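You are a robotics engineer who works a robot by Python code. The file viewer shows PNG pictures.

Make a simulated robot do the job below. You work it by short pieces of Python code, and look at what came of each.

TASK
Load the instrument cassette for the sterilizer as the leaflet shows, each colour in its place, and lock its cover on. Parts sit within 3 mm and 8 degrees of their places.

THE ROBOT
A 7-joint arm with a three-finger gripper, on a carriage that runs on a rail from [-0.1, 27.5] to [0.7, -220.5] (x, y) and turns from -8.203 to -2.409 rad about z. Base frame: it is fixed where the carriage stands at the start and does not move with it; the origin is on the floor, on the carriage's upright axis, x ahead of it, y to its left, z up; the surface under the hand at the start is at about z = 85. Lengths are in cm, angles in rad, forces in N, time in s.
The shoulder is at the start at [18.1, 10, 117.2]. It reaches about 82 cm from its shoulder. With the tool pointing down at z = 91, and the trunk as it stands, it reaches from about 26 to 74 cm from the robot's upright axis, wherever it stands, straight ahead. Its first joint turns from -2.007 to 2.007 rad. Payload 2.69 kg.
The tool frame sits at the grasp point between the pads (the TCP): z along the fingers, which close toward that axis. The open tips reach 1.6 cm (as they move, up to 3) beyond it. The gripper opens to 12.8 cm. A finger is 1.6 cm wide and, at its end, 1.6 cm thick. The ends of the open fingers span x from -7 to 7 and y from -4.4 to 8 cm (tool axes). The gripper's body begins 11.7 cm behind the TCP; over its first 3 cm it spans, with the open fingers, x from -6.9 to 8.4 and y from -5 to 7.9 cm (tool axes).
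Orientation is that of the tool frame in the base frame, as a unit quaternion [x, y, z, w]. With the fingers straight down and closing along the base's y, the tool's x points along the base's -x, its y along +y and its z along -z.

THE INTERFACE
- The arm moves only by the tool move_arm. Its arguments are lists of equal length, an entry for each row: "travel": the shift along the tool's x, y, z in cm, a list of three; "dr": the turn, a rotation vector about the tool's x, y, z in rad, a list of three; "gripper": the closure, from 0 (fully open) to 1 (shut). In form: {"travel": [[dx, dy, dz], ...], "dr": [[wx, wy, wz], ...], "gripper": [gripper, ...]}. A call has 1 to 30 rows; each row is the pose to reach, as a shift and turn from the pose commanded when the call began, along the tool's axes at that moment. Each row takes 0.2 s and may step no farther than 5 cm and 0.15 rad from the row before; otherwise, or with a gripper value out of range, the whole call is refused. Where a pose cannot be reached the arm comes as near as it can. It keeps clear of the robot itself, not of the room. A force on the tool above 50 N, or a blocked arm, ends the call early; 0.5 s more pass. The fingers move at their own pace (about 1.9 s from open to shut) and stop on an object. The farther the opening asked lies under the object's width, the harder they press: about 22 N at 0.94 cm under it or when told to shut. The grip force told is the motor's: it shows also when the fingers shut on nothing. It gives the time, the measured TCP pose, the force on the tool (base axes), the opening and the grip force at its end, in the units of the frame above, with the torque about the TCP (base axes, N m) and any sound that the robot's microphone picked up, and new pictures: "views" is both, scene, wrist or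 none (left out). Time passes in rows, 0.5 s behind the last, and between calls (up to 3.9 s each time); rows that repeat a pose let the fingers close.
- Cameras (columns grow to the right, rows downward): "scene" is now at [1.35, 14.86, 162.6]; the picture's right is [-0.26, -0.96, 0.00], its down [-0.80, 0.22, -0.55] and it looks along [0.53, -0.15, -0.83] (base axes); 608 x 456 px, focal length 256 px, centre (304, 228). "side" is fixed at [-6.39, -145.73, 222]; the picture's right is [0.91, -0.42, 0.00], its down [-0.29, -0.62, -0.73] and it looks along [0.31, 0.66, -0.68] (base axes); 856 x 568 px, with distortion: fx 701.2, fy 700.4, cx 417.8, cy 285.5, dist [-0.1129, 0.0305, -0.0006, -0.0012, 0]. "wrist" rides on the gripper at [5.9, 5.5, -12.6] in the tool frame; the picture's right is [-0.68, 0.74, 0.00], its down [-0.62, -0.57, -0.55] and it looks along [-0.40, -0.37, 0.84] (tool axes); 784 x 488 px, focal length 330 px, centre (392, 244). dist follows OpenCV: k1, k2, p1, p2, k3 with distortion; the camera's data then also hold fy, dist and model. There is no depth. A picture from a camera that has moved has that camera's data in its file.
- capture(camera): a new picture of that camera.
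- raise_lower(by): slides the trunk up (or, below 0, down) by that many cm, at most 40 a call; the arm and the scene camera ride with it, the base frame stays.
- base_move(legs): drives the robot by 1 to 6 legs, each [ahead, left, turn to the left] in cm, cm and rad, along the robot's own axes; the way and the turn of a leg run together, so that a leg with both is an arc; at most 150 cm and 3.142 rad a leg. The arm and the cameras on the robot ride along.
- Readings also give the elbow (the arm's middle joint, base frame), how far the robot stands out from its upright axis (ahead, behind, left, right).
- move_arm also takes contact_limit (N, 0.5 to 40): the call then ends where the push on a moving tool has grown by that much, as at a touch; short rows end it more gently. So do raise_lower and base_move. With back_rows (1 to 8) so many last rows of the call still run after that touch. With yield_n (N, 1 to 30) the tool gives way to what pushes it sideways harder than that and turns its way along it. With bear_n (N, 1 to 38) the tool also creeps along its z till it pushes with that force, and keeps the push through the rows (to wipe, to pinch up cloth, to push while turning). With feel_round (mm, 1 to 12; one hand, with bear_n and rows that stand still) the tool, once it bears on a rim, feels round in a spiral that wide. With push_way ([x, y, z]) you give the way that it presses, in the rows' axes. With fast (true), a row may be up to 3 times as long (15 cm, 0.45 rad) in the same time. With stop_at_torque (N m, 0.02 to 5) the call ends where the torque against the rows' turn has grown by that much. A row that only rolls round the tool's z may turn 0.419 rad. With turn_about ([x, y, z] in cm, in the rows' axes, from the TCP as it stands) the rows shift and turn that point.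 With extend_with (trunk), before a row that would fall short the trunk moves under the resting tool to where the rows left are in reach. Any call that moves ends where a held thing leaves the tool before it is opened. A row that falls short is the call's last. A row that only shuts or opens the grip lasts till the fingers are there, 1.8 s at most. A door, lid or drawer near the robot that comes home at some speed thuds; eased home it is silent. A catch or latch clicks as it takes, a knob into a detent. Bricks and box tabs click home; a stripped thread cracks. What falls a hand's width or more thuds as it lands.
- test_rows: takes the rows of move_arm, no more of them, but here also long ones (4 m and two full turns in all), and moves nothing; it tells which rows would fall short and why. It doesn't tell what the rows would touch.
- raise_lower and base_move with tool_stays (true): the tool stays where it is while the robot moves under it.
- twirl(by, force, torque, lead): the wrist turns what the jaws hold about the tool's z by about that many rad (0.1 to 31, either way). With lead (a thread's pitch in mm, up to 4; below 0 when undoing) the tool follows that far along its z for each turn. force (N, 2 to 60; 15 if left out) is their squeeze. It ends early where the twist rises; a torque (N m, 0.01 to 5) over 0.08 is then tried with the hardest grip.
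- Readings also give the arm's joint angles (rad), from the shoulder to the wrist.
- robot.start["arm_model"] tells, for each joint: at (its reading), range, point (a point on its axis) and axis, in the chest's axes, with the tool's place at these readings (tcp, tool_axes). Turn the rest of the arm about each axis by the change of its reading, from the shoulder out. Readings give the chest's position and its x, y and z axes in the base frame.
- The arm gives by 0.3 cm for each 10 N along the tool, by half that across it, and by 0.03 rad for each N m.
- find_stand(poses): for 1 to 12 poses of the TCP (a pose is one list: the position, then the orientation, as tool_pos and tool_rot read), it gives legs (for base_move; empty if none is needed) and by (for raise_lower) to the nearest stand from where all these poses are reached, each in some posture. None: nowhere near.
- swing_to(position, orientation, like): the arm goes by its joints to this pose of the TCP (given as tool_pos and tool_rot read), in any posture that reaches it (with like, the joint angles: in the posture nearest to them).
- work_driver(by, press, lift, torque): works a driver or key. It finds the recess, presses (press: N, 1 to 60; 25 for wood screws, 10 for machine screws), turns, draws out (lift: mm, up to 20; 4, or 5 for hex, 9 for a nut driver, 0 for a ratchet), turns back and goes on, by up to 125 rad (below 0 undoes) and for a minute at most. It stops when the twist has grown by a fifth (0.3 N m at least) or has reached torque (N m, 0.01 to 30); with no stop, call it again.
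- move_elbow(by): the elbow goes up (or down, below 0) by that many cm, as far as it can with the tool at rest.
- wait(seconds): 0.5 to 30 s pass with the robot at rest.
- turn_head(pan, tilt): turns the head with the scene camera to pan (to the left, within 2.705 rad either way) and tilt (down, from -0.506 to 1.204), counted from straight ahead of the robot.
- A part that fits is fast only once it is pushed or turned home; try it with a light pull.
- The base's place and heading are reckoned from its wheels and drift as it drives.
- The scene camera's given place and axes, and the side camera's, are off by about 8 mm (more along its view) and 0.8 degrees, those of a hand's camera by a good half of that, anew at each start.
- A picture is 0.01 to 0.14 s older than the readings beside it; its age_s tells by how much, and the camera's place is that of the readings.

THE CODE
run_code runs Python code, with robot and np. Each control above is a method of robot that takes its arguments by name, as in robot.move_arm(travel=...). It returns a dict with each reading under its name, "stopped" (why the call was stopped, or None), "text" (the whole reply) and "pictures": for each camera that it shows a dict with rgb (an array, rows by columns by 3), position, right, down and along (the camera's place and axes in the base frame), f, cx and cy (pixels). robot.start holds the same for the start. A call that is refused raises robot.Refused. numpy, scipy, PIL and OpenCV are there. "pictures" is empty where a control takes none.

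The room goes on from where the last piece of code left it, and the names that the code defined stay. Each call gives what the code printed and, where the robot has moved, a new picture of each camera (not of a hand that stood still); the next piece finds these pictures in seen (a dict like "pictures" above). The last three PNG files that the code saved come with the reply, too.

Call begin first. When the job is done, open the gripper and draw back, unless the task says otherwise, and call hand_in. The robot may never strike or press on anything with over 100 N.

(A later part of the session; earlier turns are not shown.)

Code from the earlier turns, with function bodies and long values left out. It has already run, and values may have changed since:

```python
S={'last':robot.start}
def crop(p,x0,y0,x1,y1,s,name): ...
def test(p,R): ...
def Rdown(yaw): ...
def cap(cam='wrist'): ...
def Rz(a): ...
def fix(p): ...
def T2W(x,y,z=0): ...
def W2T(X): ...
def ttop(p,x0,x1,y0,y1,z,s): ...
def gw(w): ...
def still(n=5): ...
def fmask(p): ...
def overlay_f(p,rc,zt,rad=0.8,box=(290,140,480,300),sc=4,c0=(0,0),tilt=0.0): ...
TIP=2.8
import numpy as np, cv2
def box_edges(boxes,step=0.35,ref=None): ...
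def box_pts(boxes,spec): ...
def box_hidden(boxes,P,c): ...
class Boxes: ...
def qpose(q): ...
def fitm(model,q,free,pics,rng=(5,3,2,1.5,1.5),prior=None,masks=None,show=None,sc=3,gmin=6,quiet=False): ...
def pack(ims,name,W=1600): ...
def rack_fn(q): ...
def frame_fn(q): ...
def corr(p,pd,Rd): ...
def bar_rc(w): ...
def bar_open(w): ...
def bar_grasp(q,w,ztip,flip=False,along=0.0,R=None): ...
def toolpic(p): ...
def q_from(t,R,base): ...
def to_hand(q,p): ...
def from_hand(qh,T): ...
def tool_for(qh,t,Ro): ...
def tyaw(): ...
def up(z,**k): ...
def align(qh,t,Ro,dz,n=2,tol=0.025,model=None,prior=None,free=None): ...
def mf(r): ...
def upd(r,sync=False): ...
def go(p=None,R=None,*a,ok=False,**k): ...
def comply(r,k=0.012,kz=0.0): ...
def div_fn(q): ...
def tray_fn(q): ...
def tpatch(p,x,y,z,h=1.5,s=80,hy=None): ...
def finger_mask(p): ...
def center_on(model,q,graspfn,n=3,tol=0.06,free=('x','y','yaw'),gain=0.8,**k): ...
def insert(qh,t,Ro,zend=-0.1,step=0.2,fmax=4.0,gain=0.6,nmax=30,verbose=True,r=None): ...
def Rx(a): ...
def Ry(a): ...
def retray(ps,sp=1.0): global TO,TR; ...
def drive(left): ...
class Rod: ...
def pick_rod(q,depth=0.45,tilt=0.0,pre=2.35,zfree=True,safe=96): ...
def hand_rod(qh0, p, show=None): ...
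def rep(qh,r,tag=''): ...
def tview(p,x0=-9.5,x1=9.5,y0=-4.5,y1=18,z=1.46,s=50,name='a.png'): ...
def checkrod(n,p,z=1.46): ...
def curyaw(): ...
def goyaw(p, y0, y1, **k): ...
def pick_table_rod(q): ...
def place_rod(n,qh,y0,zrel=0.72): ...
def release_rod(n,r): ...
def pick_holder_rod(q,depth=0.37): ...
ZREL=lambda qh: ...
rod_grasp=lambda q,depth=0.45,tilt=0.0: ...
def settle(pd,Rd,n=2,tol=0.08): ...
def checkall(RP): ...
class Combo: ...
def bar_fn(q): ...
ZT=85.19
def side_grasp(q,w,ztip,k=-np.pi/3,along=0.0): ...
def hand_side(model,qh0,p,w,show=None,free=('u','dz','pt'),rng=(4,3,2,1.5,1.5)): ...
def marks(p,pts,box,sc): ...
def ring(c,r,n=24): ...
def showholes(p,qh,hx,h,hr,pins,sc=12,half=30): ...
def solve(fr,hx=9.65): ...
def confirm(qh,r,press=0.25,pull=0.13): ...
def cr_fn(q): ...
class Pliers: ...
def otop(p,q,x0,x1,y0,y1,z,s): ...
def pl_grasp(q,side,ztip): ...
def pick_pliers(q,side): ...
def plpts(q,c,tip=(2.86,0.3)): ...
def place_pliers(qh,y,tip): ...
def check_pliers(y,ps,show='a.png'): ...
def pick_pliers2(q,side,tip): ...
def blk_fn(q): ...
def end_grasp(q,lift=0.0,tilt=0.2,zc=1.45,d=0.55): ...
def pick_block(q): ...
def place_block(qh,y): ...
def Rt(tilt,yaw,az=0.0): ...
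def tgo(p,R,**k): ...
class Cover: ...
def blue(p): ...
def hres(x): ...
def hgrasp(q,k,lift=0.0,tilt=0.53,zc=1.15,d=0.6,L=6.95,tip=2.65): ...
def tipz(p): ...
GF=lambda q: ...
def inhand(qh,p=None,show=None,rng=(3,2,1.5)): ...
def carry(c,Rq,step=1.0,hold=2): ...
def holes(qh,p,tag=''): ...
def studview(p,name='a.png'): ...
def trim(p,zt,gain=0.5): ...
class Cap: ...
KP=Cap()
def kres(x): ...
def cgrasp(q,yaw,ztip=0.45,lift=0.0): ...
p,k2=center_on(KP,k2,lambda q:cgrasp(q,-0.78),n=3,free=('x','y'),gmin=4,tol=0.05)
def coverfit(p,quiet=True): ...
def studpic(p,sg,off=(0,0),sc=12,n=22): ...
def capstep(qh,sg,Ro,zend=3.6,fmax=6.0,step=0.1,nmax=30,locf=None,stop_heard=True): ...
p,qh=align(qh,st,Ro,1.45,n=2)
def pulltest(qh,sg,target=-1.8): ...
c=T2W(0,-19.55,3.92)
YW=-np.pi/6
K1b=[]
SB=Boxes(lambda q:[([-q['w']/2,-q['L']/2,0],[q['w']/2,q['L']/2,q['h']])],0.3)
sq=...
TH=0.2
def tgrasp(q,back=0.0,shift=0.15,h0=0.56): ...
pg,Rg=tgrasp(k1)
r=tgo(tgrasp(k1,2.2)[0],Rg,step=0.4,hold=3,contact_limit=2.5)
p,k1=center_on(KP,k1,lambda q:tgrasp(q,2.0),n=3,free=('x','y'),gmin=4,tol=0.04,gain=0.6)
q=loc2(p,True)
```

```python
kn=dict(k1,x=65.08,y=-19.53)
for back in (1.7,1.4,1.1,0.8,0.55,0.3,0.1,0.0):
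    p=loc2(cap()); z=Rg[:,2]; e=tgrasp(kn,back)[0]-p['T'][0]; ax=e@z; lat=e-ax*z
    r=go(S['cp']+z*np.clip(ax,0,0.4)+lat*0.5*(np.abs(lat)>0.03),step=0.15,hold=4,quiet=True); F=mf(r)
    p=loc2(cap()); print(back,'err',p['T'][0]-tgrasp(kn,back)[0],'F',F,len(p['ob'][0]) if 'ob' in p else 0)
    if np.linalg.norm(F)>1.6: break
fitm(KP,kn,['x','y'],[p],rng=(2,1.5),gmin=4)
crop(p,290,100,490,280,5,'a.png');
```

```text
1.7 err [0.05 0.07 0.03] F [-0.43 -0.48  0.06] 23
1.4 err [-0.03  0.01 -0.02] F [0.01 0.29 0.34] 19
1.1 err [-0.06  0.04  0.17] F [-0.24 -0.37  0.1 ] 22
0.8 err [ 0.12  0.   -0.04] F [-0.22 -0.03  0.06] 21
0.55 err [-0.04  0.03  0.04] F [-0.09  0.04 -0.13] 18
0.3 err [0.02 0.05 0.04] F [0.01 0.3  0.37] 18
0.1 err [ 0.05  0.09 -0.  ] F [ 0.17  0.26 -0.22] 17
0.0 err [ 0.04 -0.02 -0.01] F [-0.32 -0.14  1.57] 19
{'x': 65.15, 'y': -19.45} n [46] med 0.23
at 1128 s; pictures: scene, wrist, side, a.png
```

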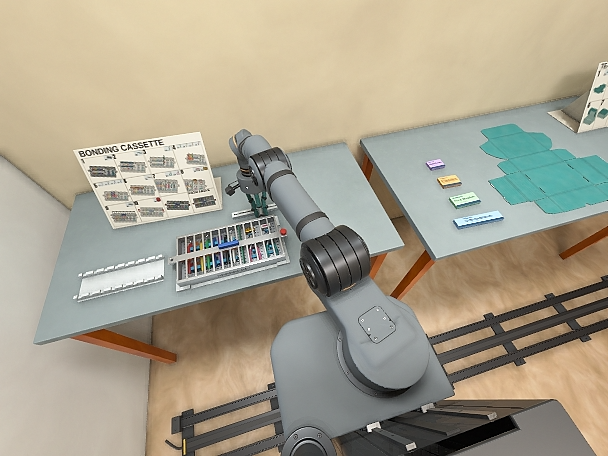

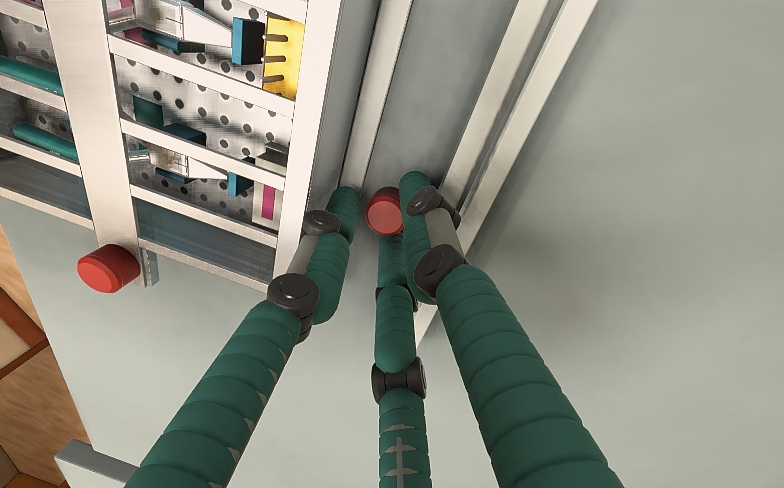

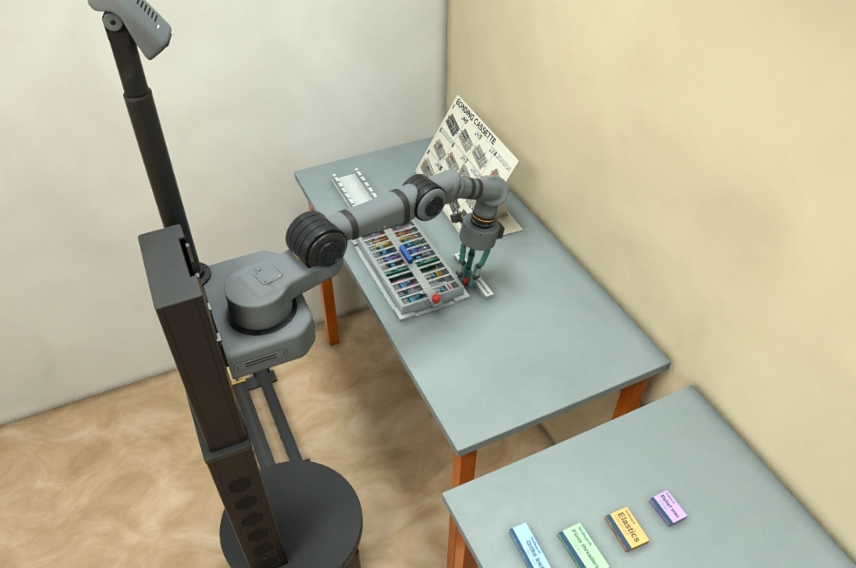

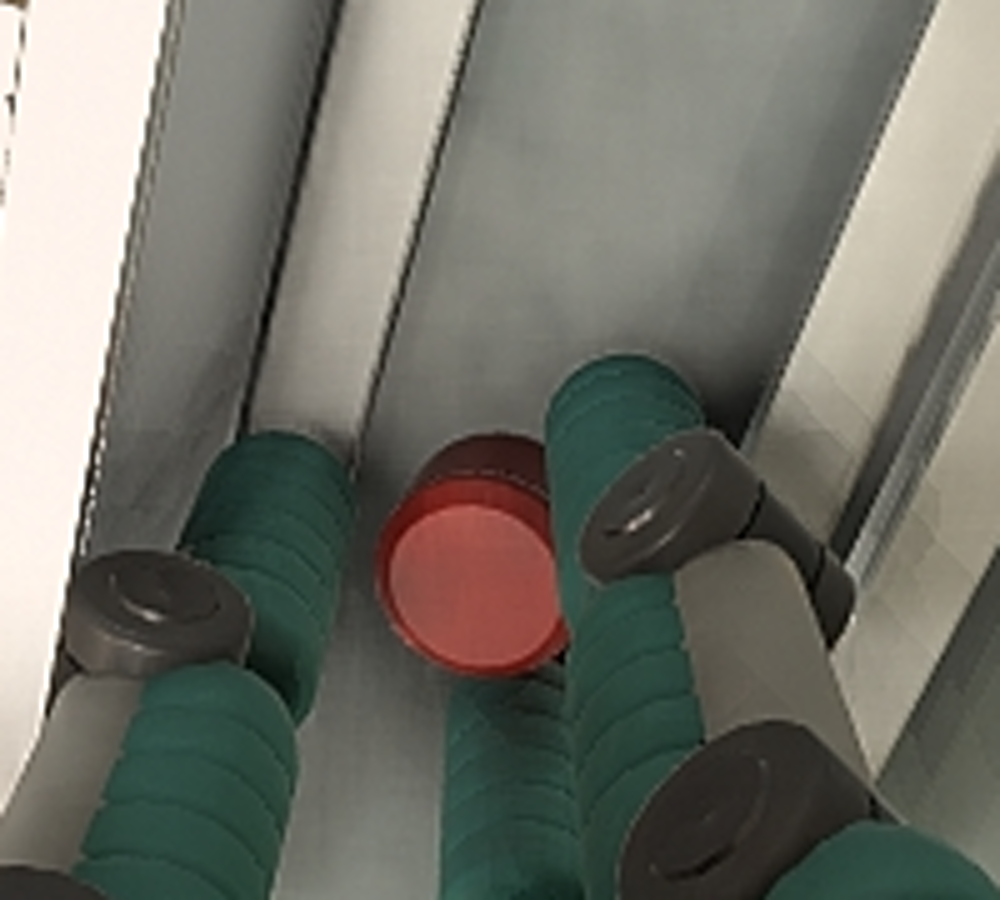

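```python
r=go(S['cp']+[0.0,0.02,0.11],hold=4,quiet=True); print(mf(r))
r=go(g=gw(2.2),hold=3,quiet=True); print(r['gripper_width'],r['finger_force'],mf(r))
r=go(g=gw(1.6),hold=4,quiet=True); print(r['gripper_width'],r['finger_force'],mf(r))
p=loc2(cap()); kk=fitm(KP,kn,['x','y'],[p],rng=(3,2,1.5),gmin=4); fitm(KP,kk,['x','y','pitch','roll'],[p],rng=(3,2,1.5),gmin=4,show='b.png',sc=8)
crop(p,290,100,490,280,5,'a.png');
```

```text
[-0.15 -0.12  0.08]
2.27 0.1 [-0.13  0.06  0.19]
2.16 11.7 [ 0.02 -0.14  0.11]
{'x': 65.07, 'y': -19.58} n [37] med 0.21
{'x': 65.09, 'y': -19.59, 'pitch': -0.0141, 'roll': -0.0053} n [37] med 0.17
at 1132 s; pictures: scene, wrist, side, b.png, a.png
```

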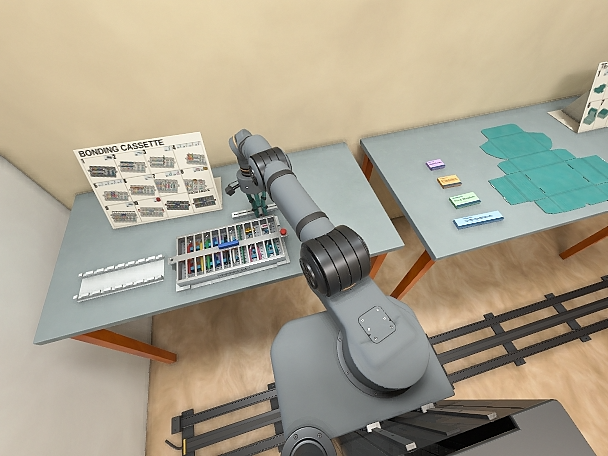

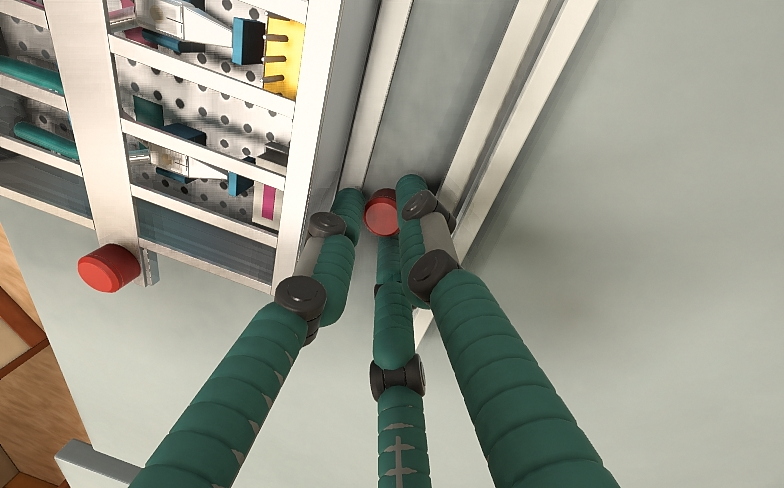

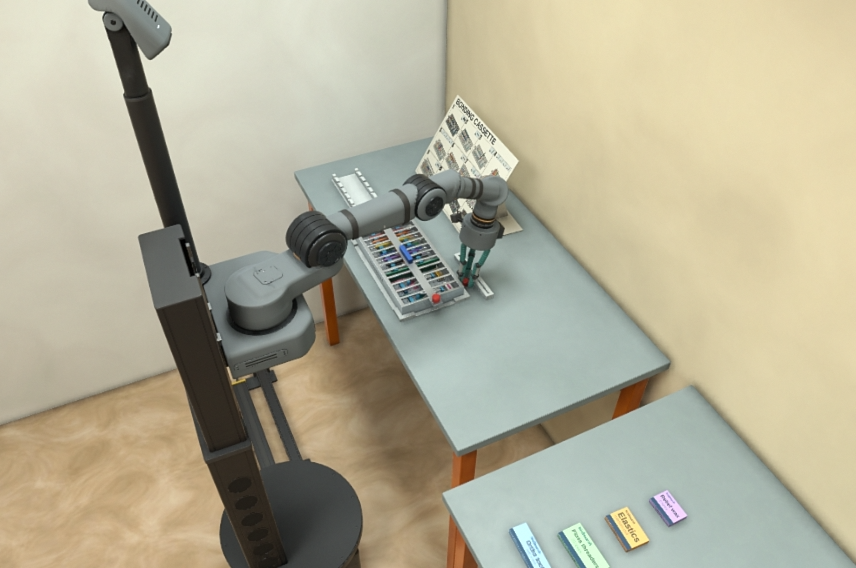

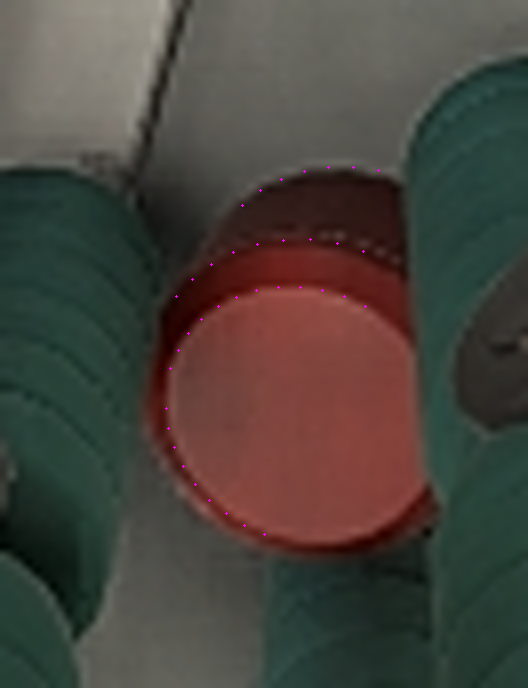

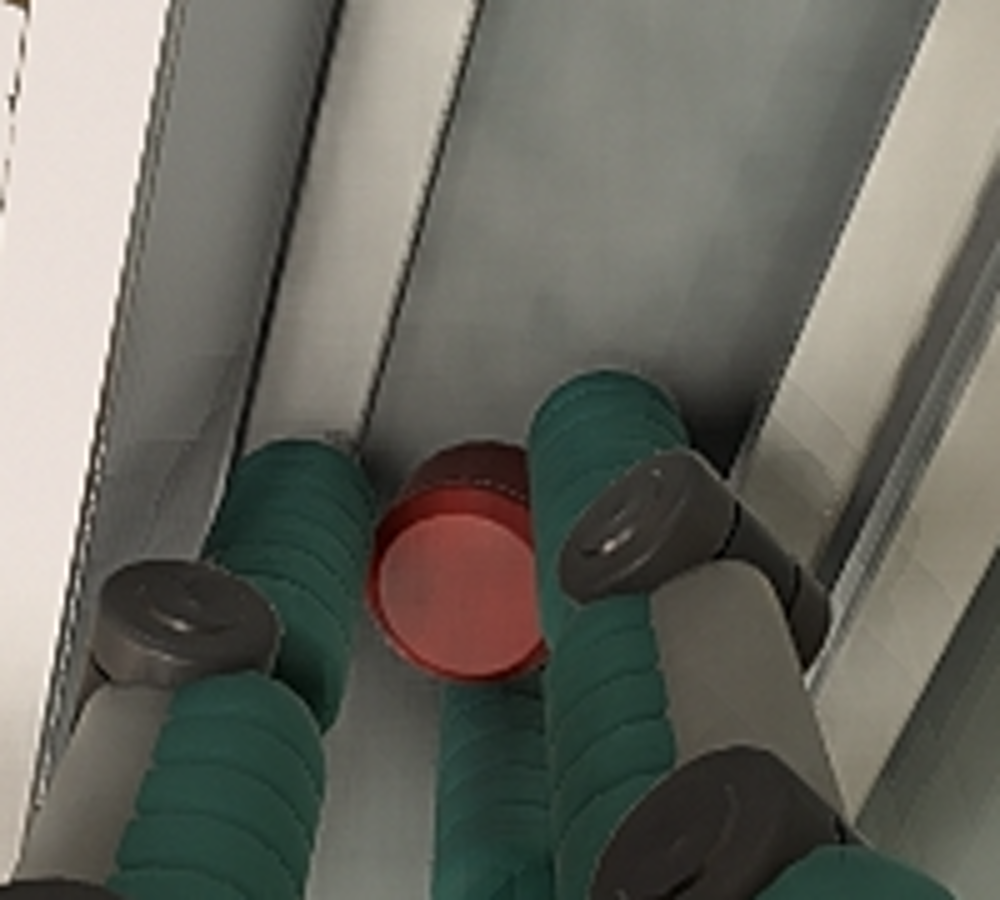

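```python
qh=to_hand(kk,p); print(qh); z0=S['cp'][2]
r=go(S['cp']+[0.15,0,2.0],step=0.25,hold=3,contact_limit=3,quiet=True); print(r['gripper_width'],r['finger_force'],mf(r))
r=go(S['cp']+[0.5,0,4.5],step=0.6,hold=2,quiet=True)
p=fix(cap()); fitm(KP,qh,['x','y','z'],[toolpic(p)],rng=(2,1.5),gmin=4)
r=tgo([62,-38,94],S['cR'],step=1.5,hold=1)
r=tgo([62,-38,z0+0.6],S['cR'],step=0.7,hold=3); print(mf(r),r['gripper_width'])
for i in range(10):
    r=go(S['cp']+[0,0,-0.1],hold=4,quiet=True); print(round(S['cp'][2]-z0,2),mf(r))
    if mf(r)[2]>0.9: break
p=fix(cap()); fitm(KP,qh,['x','y','z'],[toolpic(p)],rng=(2,1.5),gmin=4,show='b.png',sc=8); print(qpose(from_hand(qh,p['T']))[0])
```

```text
{'x': np.float64(0.23735556825166285), 'y': np.float64(0.09386618967865608), 'z': np.float64(-3.3526635855232487), 'yaw': np.float64(0.5218674640762411), 'r': 1.08, 'rt': 0.89, 'h': 1.6, 'c': 0.3, 'pitch': np.float64(-0.19563832120592295), 'roll': np.float64(-0.00011786022336995883)}
2.16 11.7 [-0.19  0.21 -0.13]
{'x': 0.06, 'y': 0.28, 'z': -2.82} n [35] med 0.17
[-0.06  0.25 -0.1 ] 2.16
0.5 [ 0.08 -0.07 -0.07]
0.4 [ 0.06 -0.06 -0.16]
0.3 [-0.36 -0.45  0.01]
0.2 [-0.04 -0.04 -0.24]
0.1 [-0.5   0.08  0.05]
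0.0 [ 0.02 -0.15 -0.07]
-0.1 [0.19 0.01 1.65]
{'x': 0.34, 'y': -0.04, 'z': -3.64} n [36] med 0.23
[ 61.61 -38.09  84.93]
at 1150 s; pictures: scene, wrist, side, b.png
```

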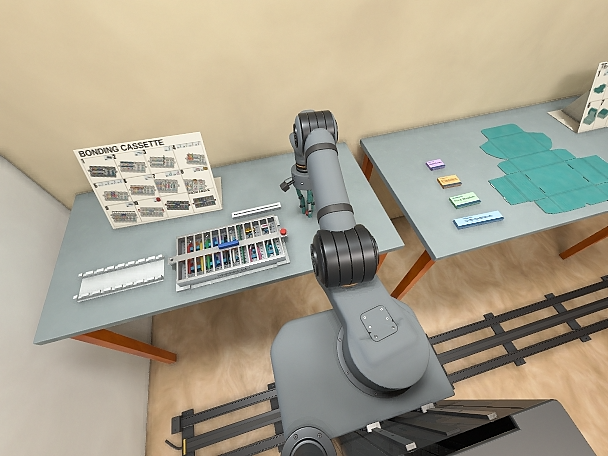

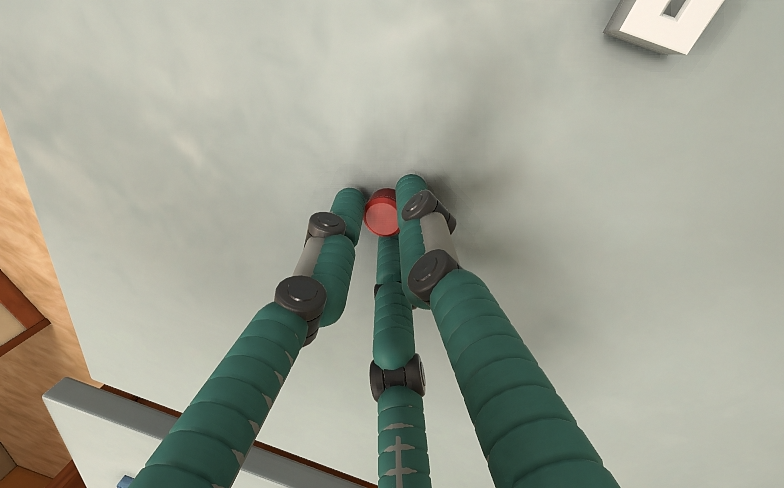

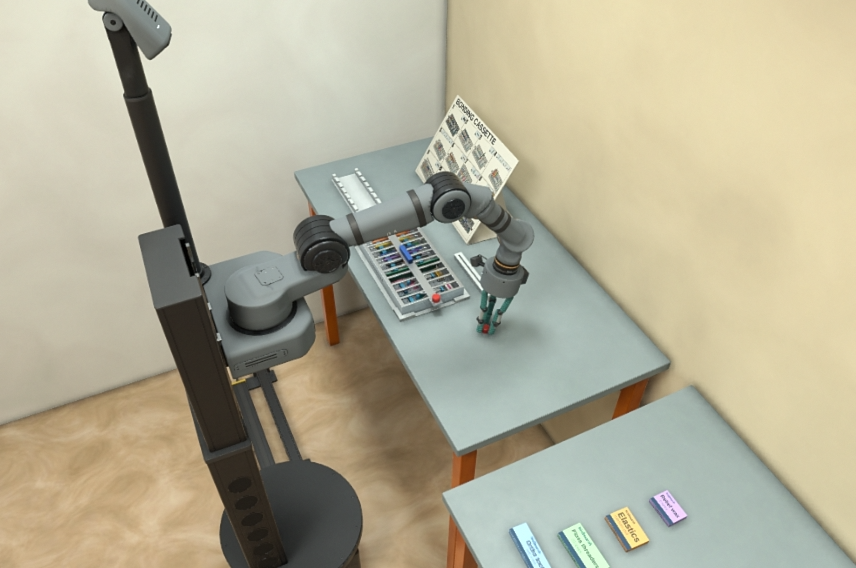

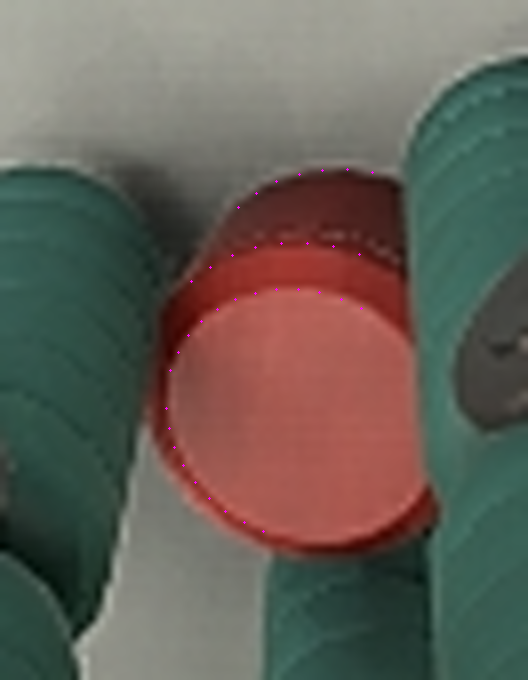

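```python
k3=dict(k1,x=61.61,y=-38.09,z=85.0)
r=go(g=gw(3.6),hold=5,quiet=True); print(r['gripper_width'],mf(r))
r=go(S['cp']+[0.3,0,3.0],step=0.5,hold=3,quiet=True); pa=fix(cap())
tgo([61.6,-38.1,92],Rdown(0.9),step=1.0,ang=0.1,hold=3); pb=fix(cap())
Y3=2.2
tgo([61.6,-38.1,91],Rdown(Y3),step=1.0,ang=0.1,hold=3); pc=fix(cap()); print(S['last']['joint angles'])
k3=fitm(KP,k3,['x','y','z'],[pa,pb,pc],rng=(4,3,2,1.5),gmin=4,show='b.png',sc=6)
p,k3=center_on(KP,k3,lambda q:cgrasp(q,Y3,ztip=0.55,lift=1.8),n=2,free=('x','y'),gmin=4)
go(S['cp']+[0,0,-1.5],step=0.3,contact_limit=3,hold=2,quiet=True)
p,k3=center_on(KP,k3,lambda q:cgrasp(q,Y3,ztip=0.55),n=3,free=('x','y'),gmin=4,tol=0.06,gain=0.6)
fitm(KP,k3,['x','y'],[p],rng=(2,1.5),gmin=4,show='a.png',sc=8); print(mf(S['last']))
print(test(T2W(0,19.55,7.3),Rdown(Y3)))
```

```text
3.6 [-0.4  -0.05  2.57]
[0.065, -0.037, 0.981, 1.677, -0.152, 0.557, -2.363]
{'x': 61.55, 'y': -37.98, 'z': 85.05} n [66, 73, 79] med 0.45
centre err [-0.02  0.18 -0.84] mrad [4.06 3.95 3.09]
centre err [ 0.06  0.05 -0.24] mrad [4.41 3.38 5.35]
centre err [-0.07 -0.   -0.07] mrad [4.63 3.49 5.47]
centre err [-0.09 -0.01 -0.22] mrad [4.42 2.8  4.93]
centre err [ 0.   -0.06 -0.07] mrad [4.93 3.2  5.31]
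centre err [ 0.02  0.02 -0.03] mrad [4.6  3.66 4.94]
{'x': 61.56, 'y': -38.01} n [79] med 0.15
[-0.03  0.13  0.04]
every row is in reach
at 1166 s; pictures: scene, wrist, side, b.png, a.png
```

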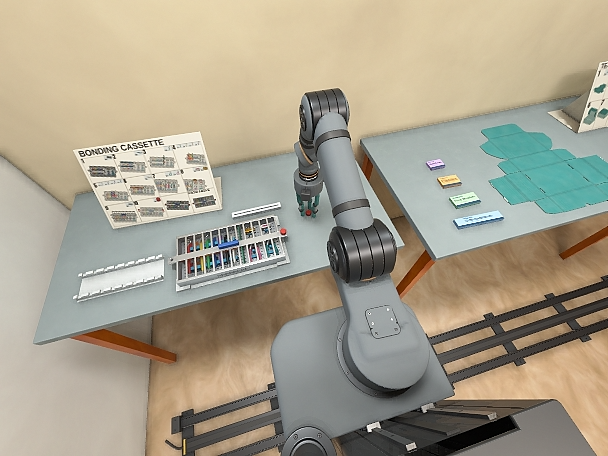

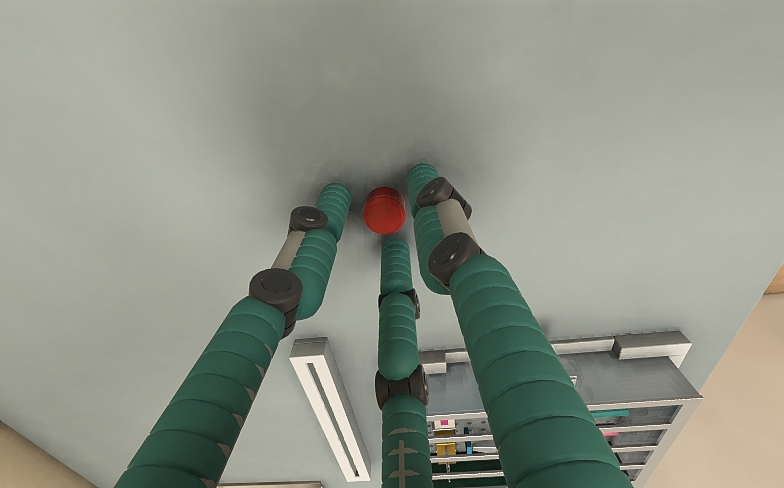

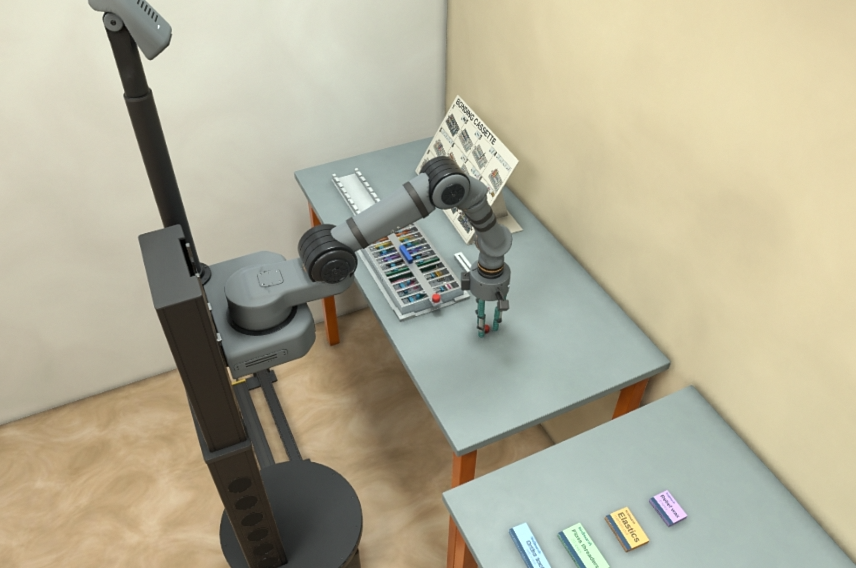

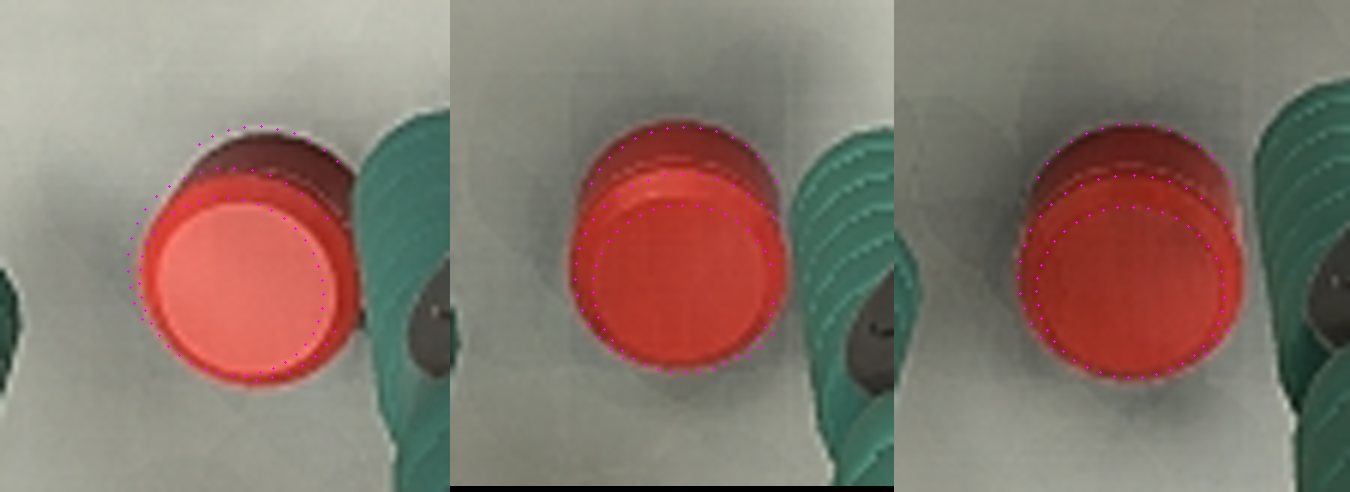

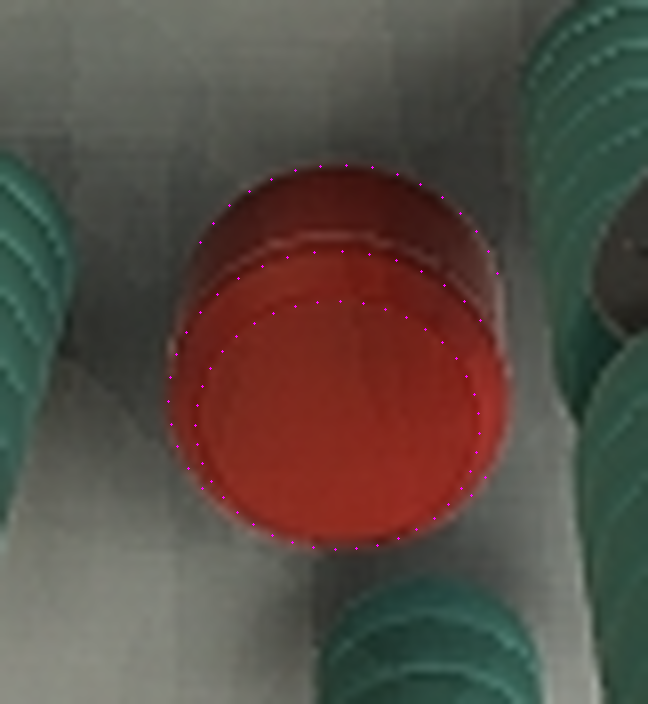

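```python
r=go(g=gw(2.5),hold=2,quiet=True)
r=go(g=gw(1.2),hold=4,quiet=True); print(r['gripper_width'],r['finger_force'],mf(r))
p=fix(cap()); kk=fitm(KP,k3,['x','y'],[p],rng=(2,1.5),gmin=4); qh=to_hand(kk,p); print(qh)
r=go(S['cp']+[0,0,2.0],step=0.4,hold=3,quiet=True); print(r['gripper_width'],r['finger_force'],mf(r))
p=fix(cap()); fitm(KP,qh,['x','y'],[toolpic(p)],rng=(2,1.5),gmin=4,show='b.png',sc=8)
qh.update(x=0.0,y=0.0,pitch=0.0,roll=0.0)
up(97.5,step=1.5)
Ro=Rz(qh['yaw']+Y3); st=T2W(0,19.55,3.9)
tgo([55,-10,97.5],Rdown(Y3),step=2.0)
pd,Rd=tool_for(qh,st+[0,1.0,4.5],Ro); r=tgo(pd,Rd,step=2.0,hold=3); print(r['joint angles'])
ims=[]
for dy in (None,1.5):
    if dy is not None:
        pd,Rd=tool_for(qh,st+[0,dy,1.9],Ro); r=tgo(pd,Rd,step=0.7,hold=3,contact_limit=3); print(r['joint angles'])
    p=loc2(cap(),True); q=coverfit(p,False); tt,R=qpose(q); print('cover hole in tray frame',W2T(tt+R@[19.586,0,0]))
    ims+=studpic(p,1)
pack(ims,'a.png',W=1100)
```

```text
2.13 19.0 [-0.12 -0.09 -0.01]
{'x': 61.56, 'y': -38.08} n [42] med 0.22
{'x': np.float64(-0.03283015917104934), 'y': np.float64(0.018507397494864866), 'z': np.float64(-3.3760357701812134), 'yaw': np.float64(-2.195052734212508), 'r': 1.08, 'rt': 0.89, 'h': 1.6, 'c': 0.3, 'pitch': np.float64(0.0036471005539573387), 'roll': np.float64(0.0046042397005083835)}
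2.13 19.1 [ 0.02  0.19 -0.18]
{'x': -0.03, 'y': -0.0} n [41] med 0.36
[-0.778, -0.063, 1.37, 0.44, -0.468, 1.587, -1.833]
loc n 16 d [-0.16 -0.14 -0.03] [-0.12  0.21  0.26] rms 0.12
{'x': 52.64, 'y': -6.47, 'z': 89.31, 'yaw': 1.5756} n [139] med 0.16
cover hole in tray frame [-0.05 19.5   3.88]
[-0.857, 0.033, 1.431, 0.339, -0.49, 1.637, -1.871]
loc n 15 d [-0.05 -0.01 -0.  ] [0.07 0.1  0.47] rms 0.21
{'x': 52.64, 'y': -6.47, 'z': 89.32, 'yaw': 1.5759} n [126] med 0.15
cover hole in tray frame [-0.05 19.5   3.89]
at 1181 s; pictures: scene, wrist, side, b.png, a.png
```

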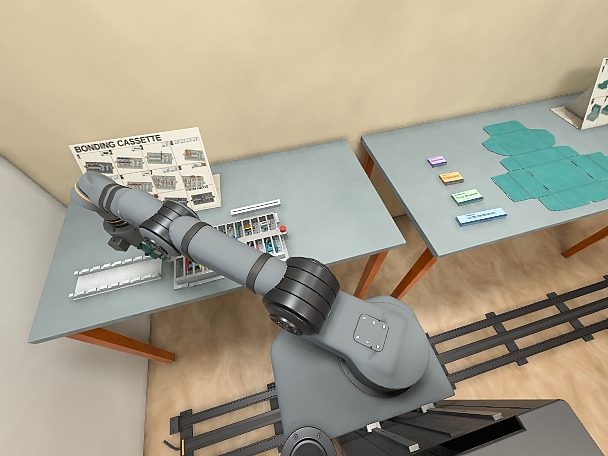

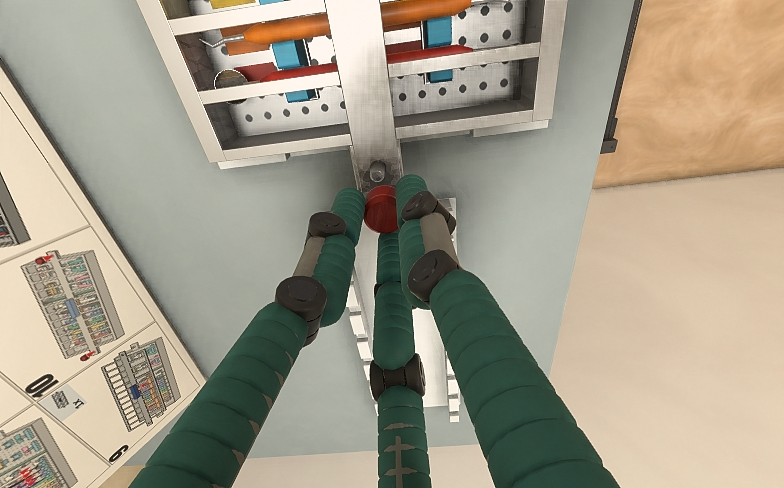

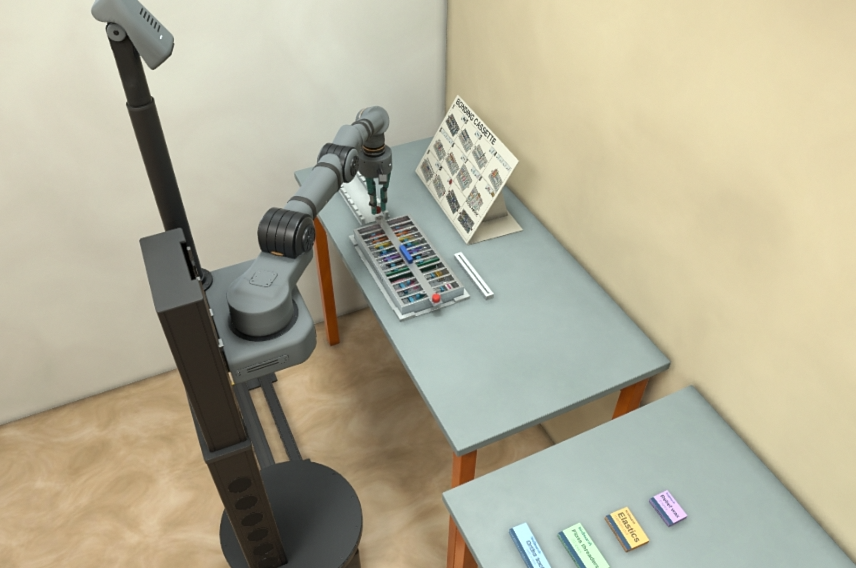

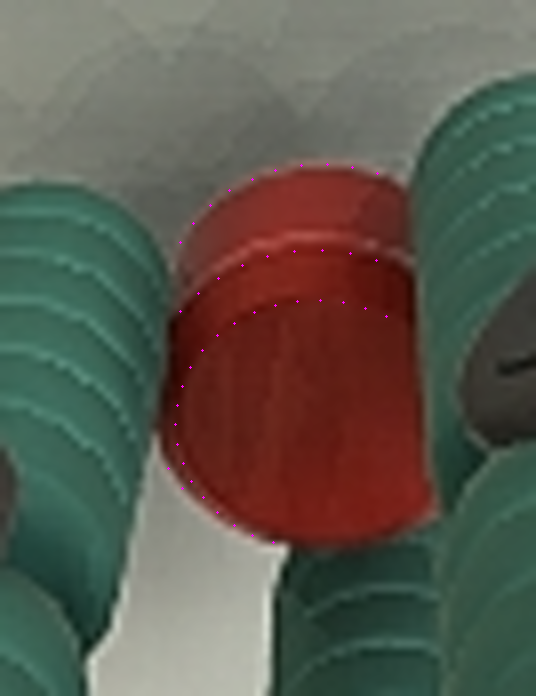

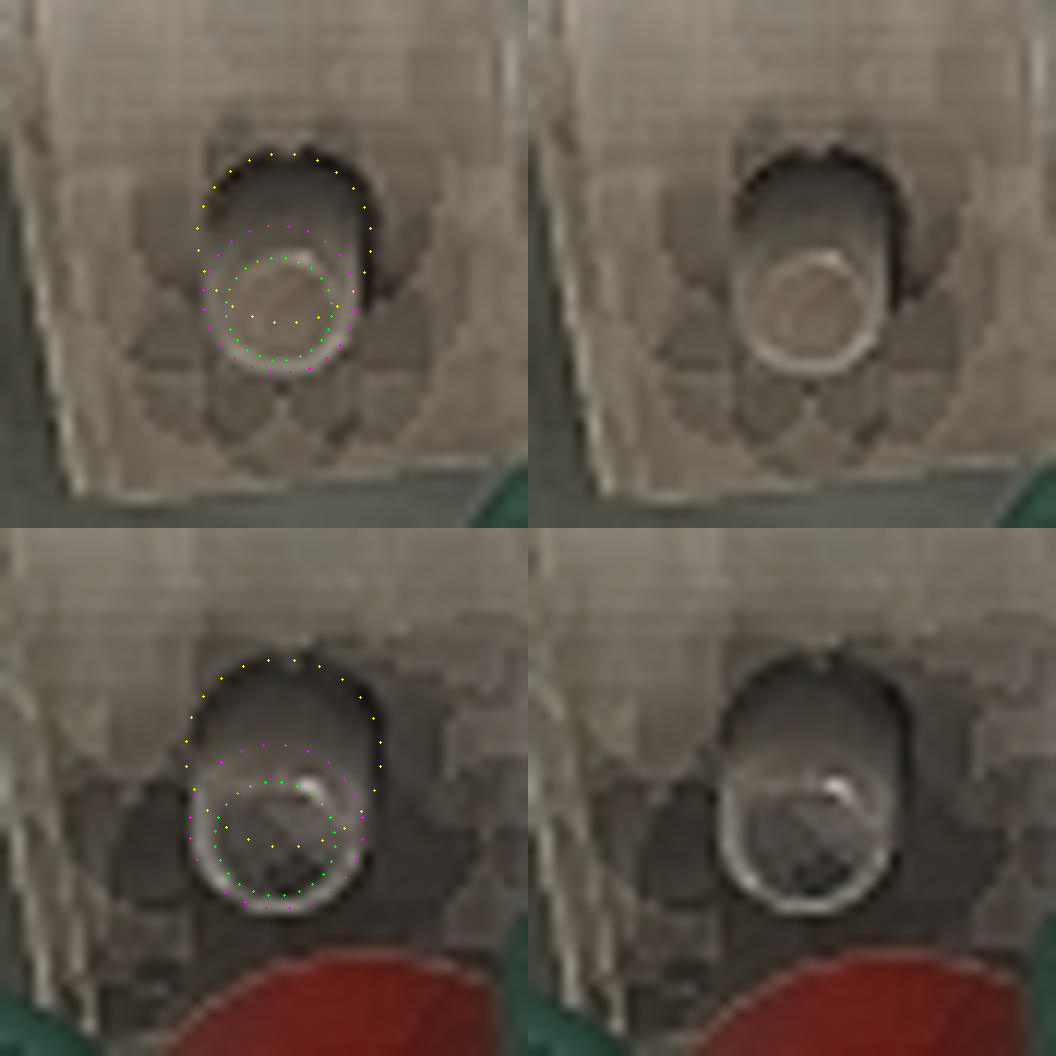

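```python
pd,Rd=tool_for(qh,st+[0,0,1.8],Ro); tgo(pd,Rd,step=0.5,hold=3)
p,qh=align(qh,st,Ro,1.5,n=2); print(S['last']['joint angles'])
r,p=capstep(qh,1,Ro,fmax=2.5)
print(r['joint angles'])
crop(p,320,130,450,260,6,'a.png');
```

```text
align err [ 0.05  0.02 -0.21] mrad [-3.19  0.74  2.79] dots 18
align err [ 0.03  0.02 -0.  ] mrad [ 4.89 -3.66 -6.32] dots 18
align err [0.04 0.01 0.01] mrad [-1.89  0.71  2.8 ] dots 18
[-0.876, 0.079, 1.297, 0.628, -0.412, 1.438, -1.819]
cap [ 0.04 -0.05  5.26] F [ 0.08 -0.16  0.  ] w 2.13 n 18 []
cap [ 0.04 -0.06  5.26] F [-0.21  0.13 -0.11] w 2.13 n 18 []
cap [0.07 0.04 5.06] F [-0.08  0.24 -0.38] w 2.13 n 18 []
cap [ 0.04 -0.05  4.96] F [ 0.17 -0.35 -0.03] w 2.13 n 18 []
cap [-0.06 -0.02  4.85] F [ 0.34 -0.06 -0.13] w 2.13 n 18 []
cap [0.03 0.03 4.74] F [-0.61 -0.52  0.15] w 2.13 n 18 []
cap [0.02 0.02 4.64] F [-0.09  0.32 -0.08] w 2.13 n 18 []
cap [0.03 0.02 4.54] F [-0.25  0.    0.12] w 2.13 n 18 []
cap [0.03 0.02 4.44] F [ 0.11  0.15 -0.32] w 2.13 n 18 []
cap [0.03 0.02 4.44] F [ 0.27  0.23 -0.58] w 2.13 n 18 []
cap [-0.01 -0.02  4.25] F [ 0.19  0.08 -0.19] w 2.13 n 17 []
cap [-0.01 -0.02  4.25] F [ 0.11  0.16 -0.19] w 2.13 n 18 []
cap [-0.   -0.01  4.15] F [ 0.07  0.12 -0.1 ] w 2.13 n 17 []
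cap [-0.01 -0.02  3.99] F [ 0.14 -0.13  0.29] w 2.13 n 17 []
cap [-0.01 -0.01  3.97] F [-0.23  0.16  1.19] w 2.13 n 17 []
cap [-0.01 -0.02  3.97] F [ 0.28 -0.15  4.38] w 2.13 n 17 []
[-0.873, 0.077, 1.33, 0.618, -0.4, 1.408, -1.81]
at 1202 s; pictures: scene, wrist, side, a.png
```

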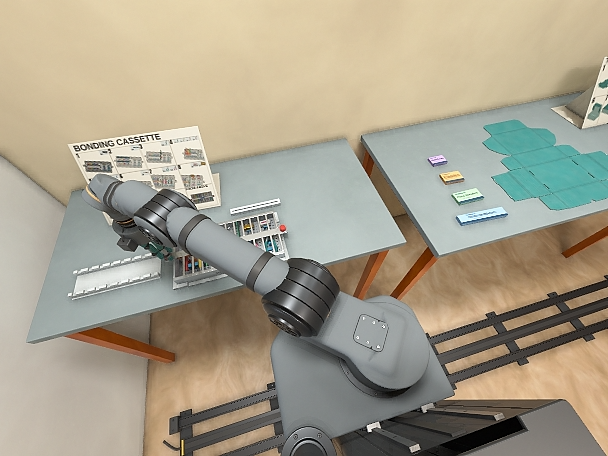

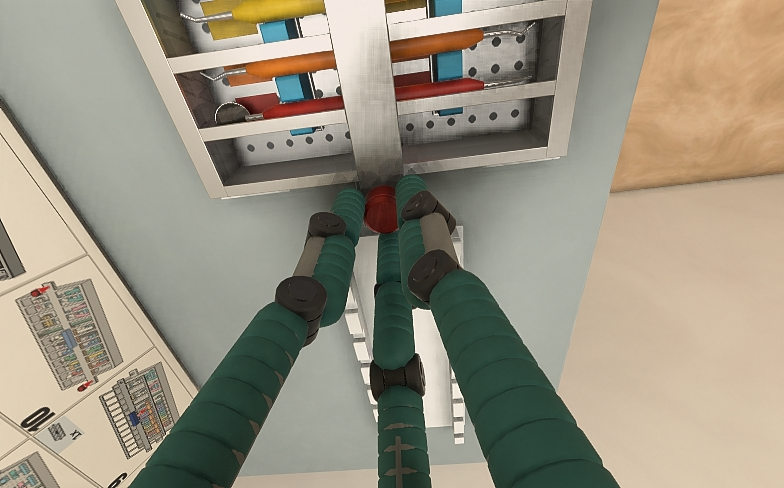

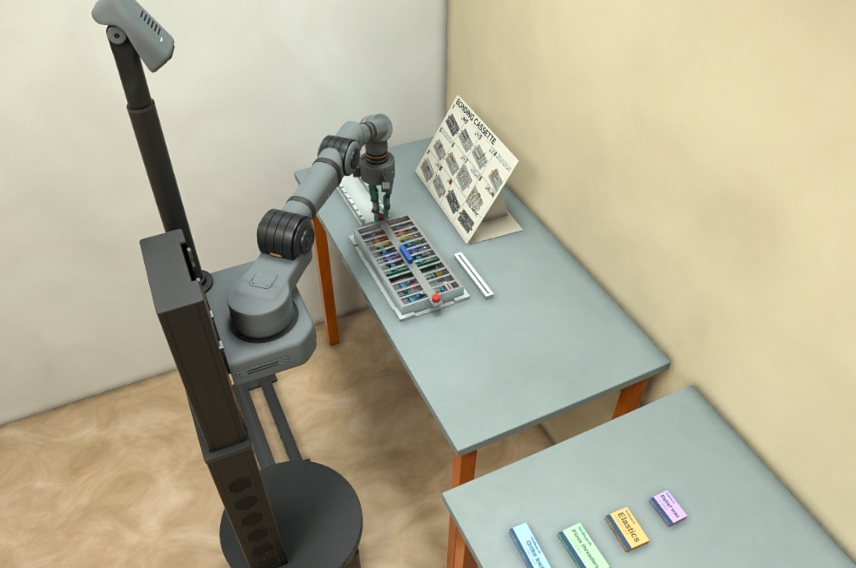

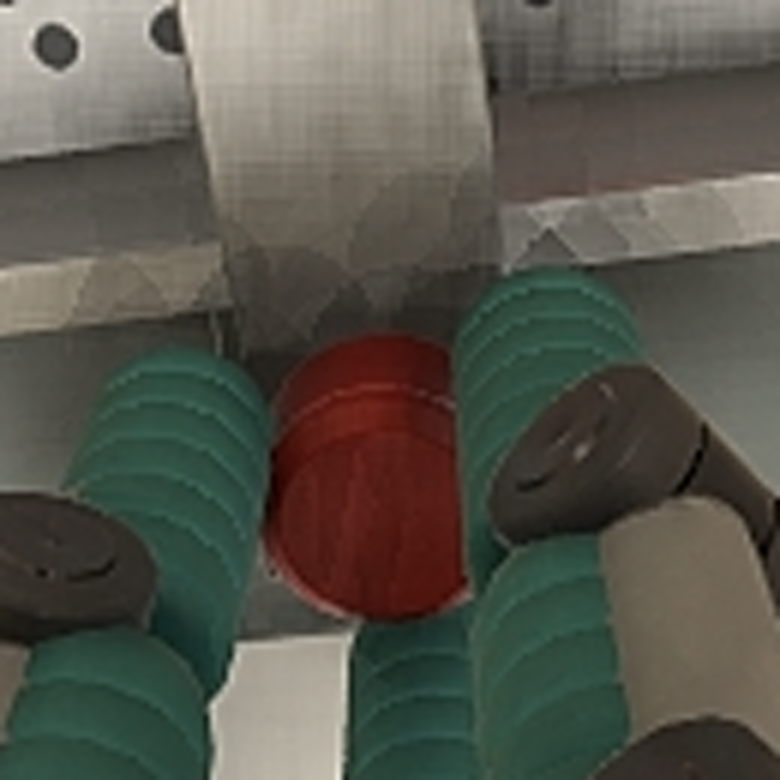

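```python
r,p=capstep(qh,1,Ro,fmax=19.0,step=0.08,nmax=9)
crop(p,320,130,450,260,6,'a.png');
```

```text
cap [-0.02 -0.02  3.97] F [1.63 0.1  5.6 ] w 2.13 n 17 []
cap [-0.02 -0.02  3.97] F [0.18 0.11 6.05] w 2.13 n 17 []
cap [-0.02 -0.02  3.97] F [ 0.16 -0.11  7.51] w 2.13 n 17 []
  >> heard: snap
cap [-0.01  0.02  3.98] F [0.34 0.45 9.69] w 2.13 n 17 ['heard: snap']
at 1206 s; pictures: scene, wrist, side, a.png
```

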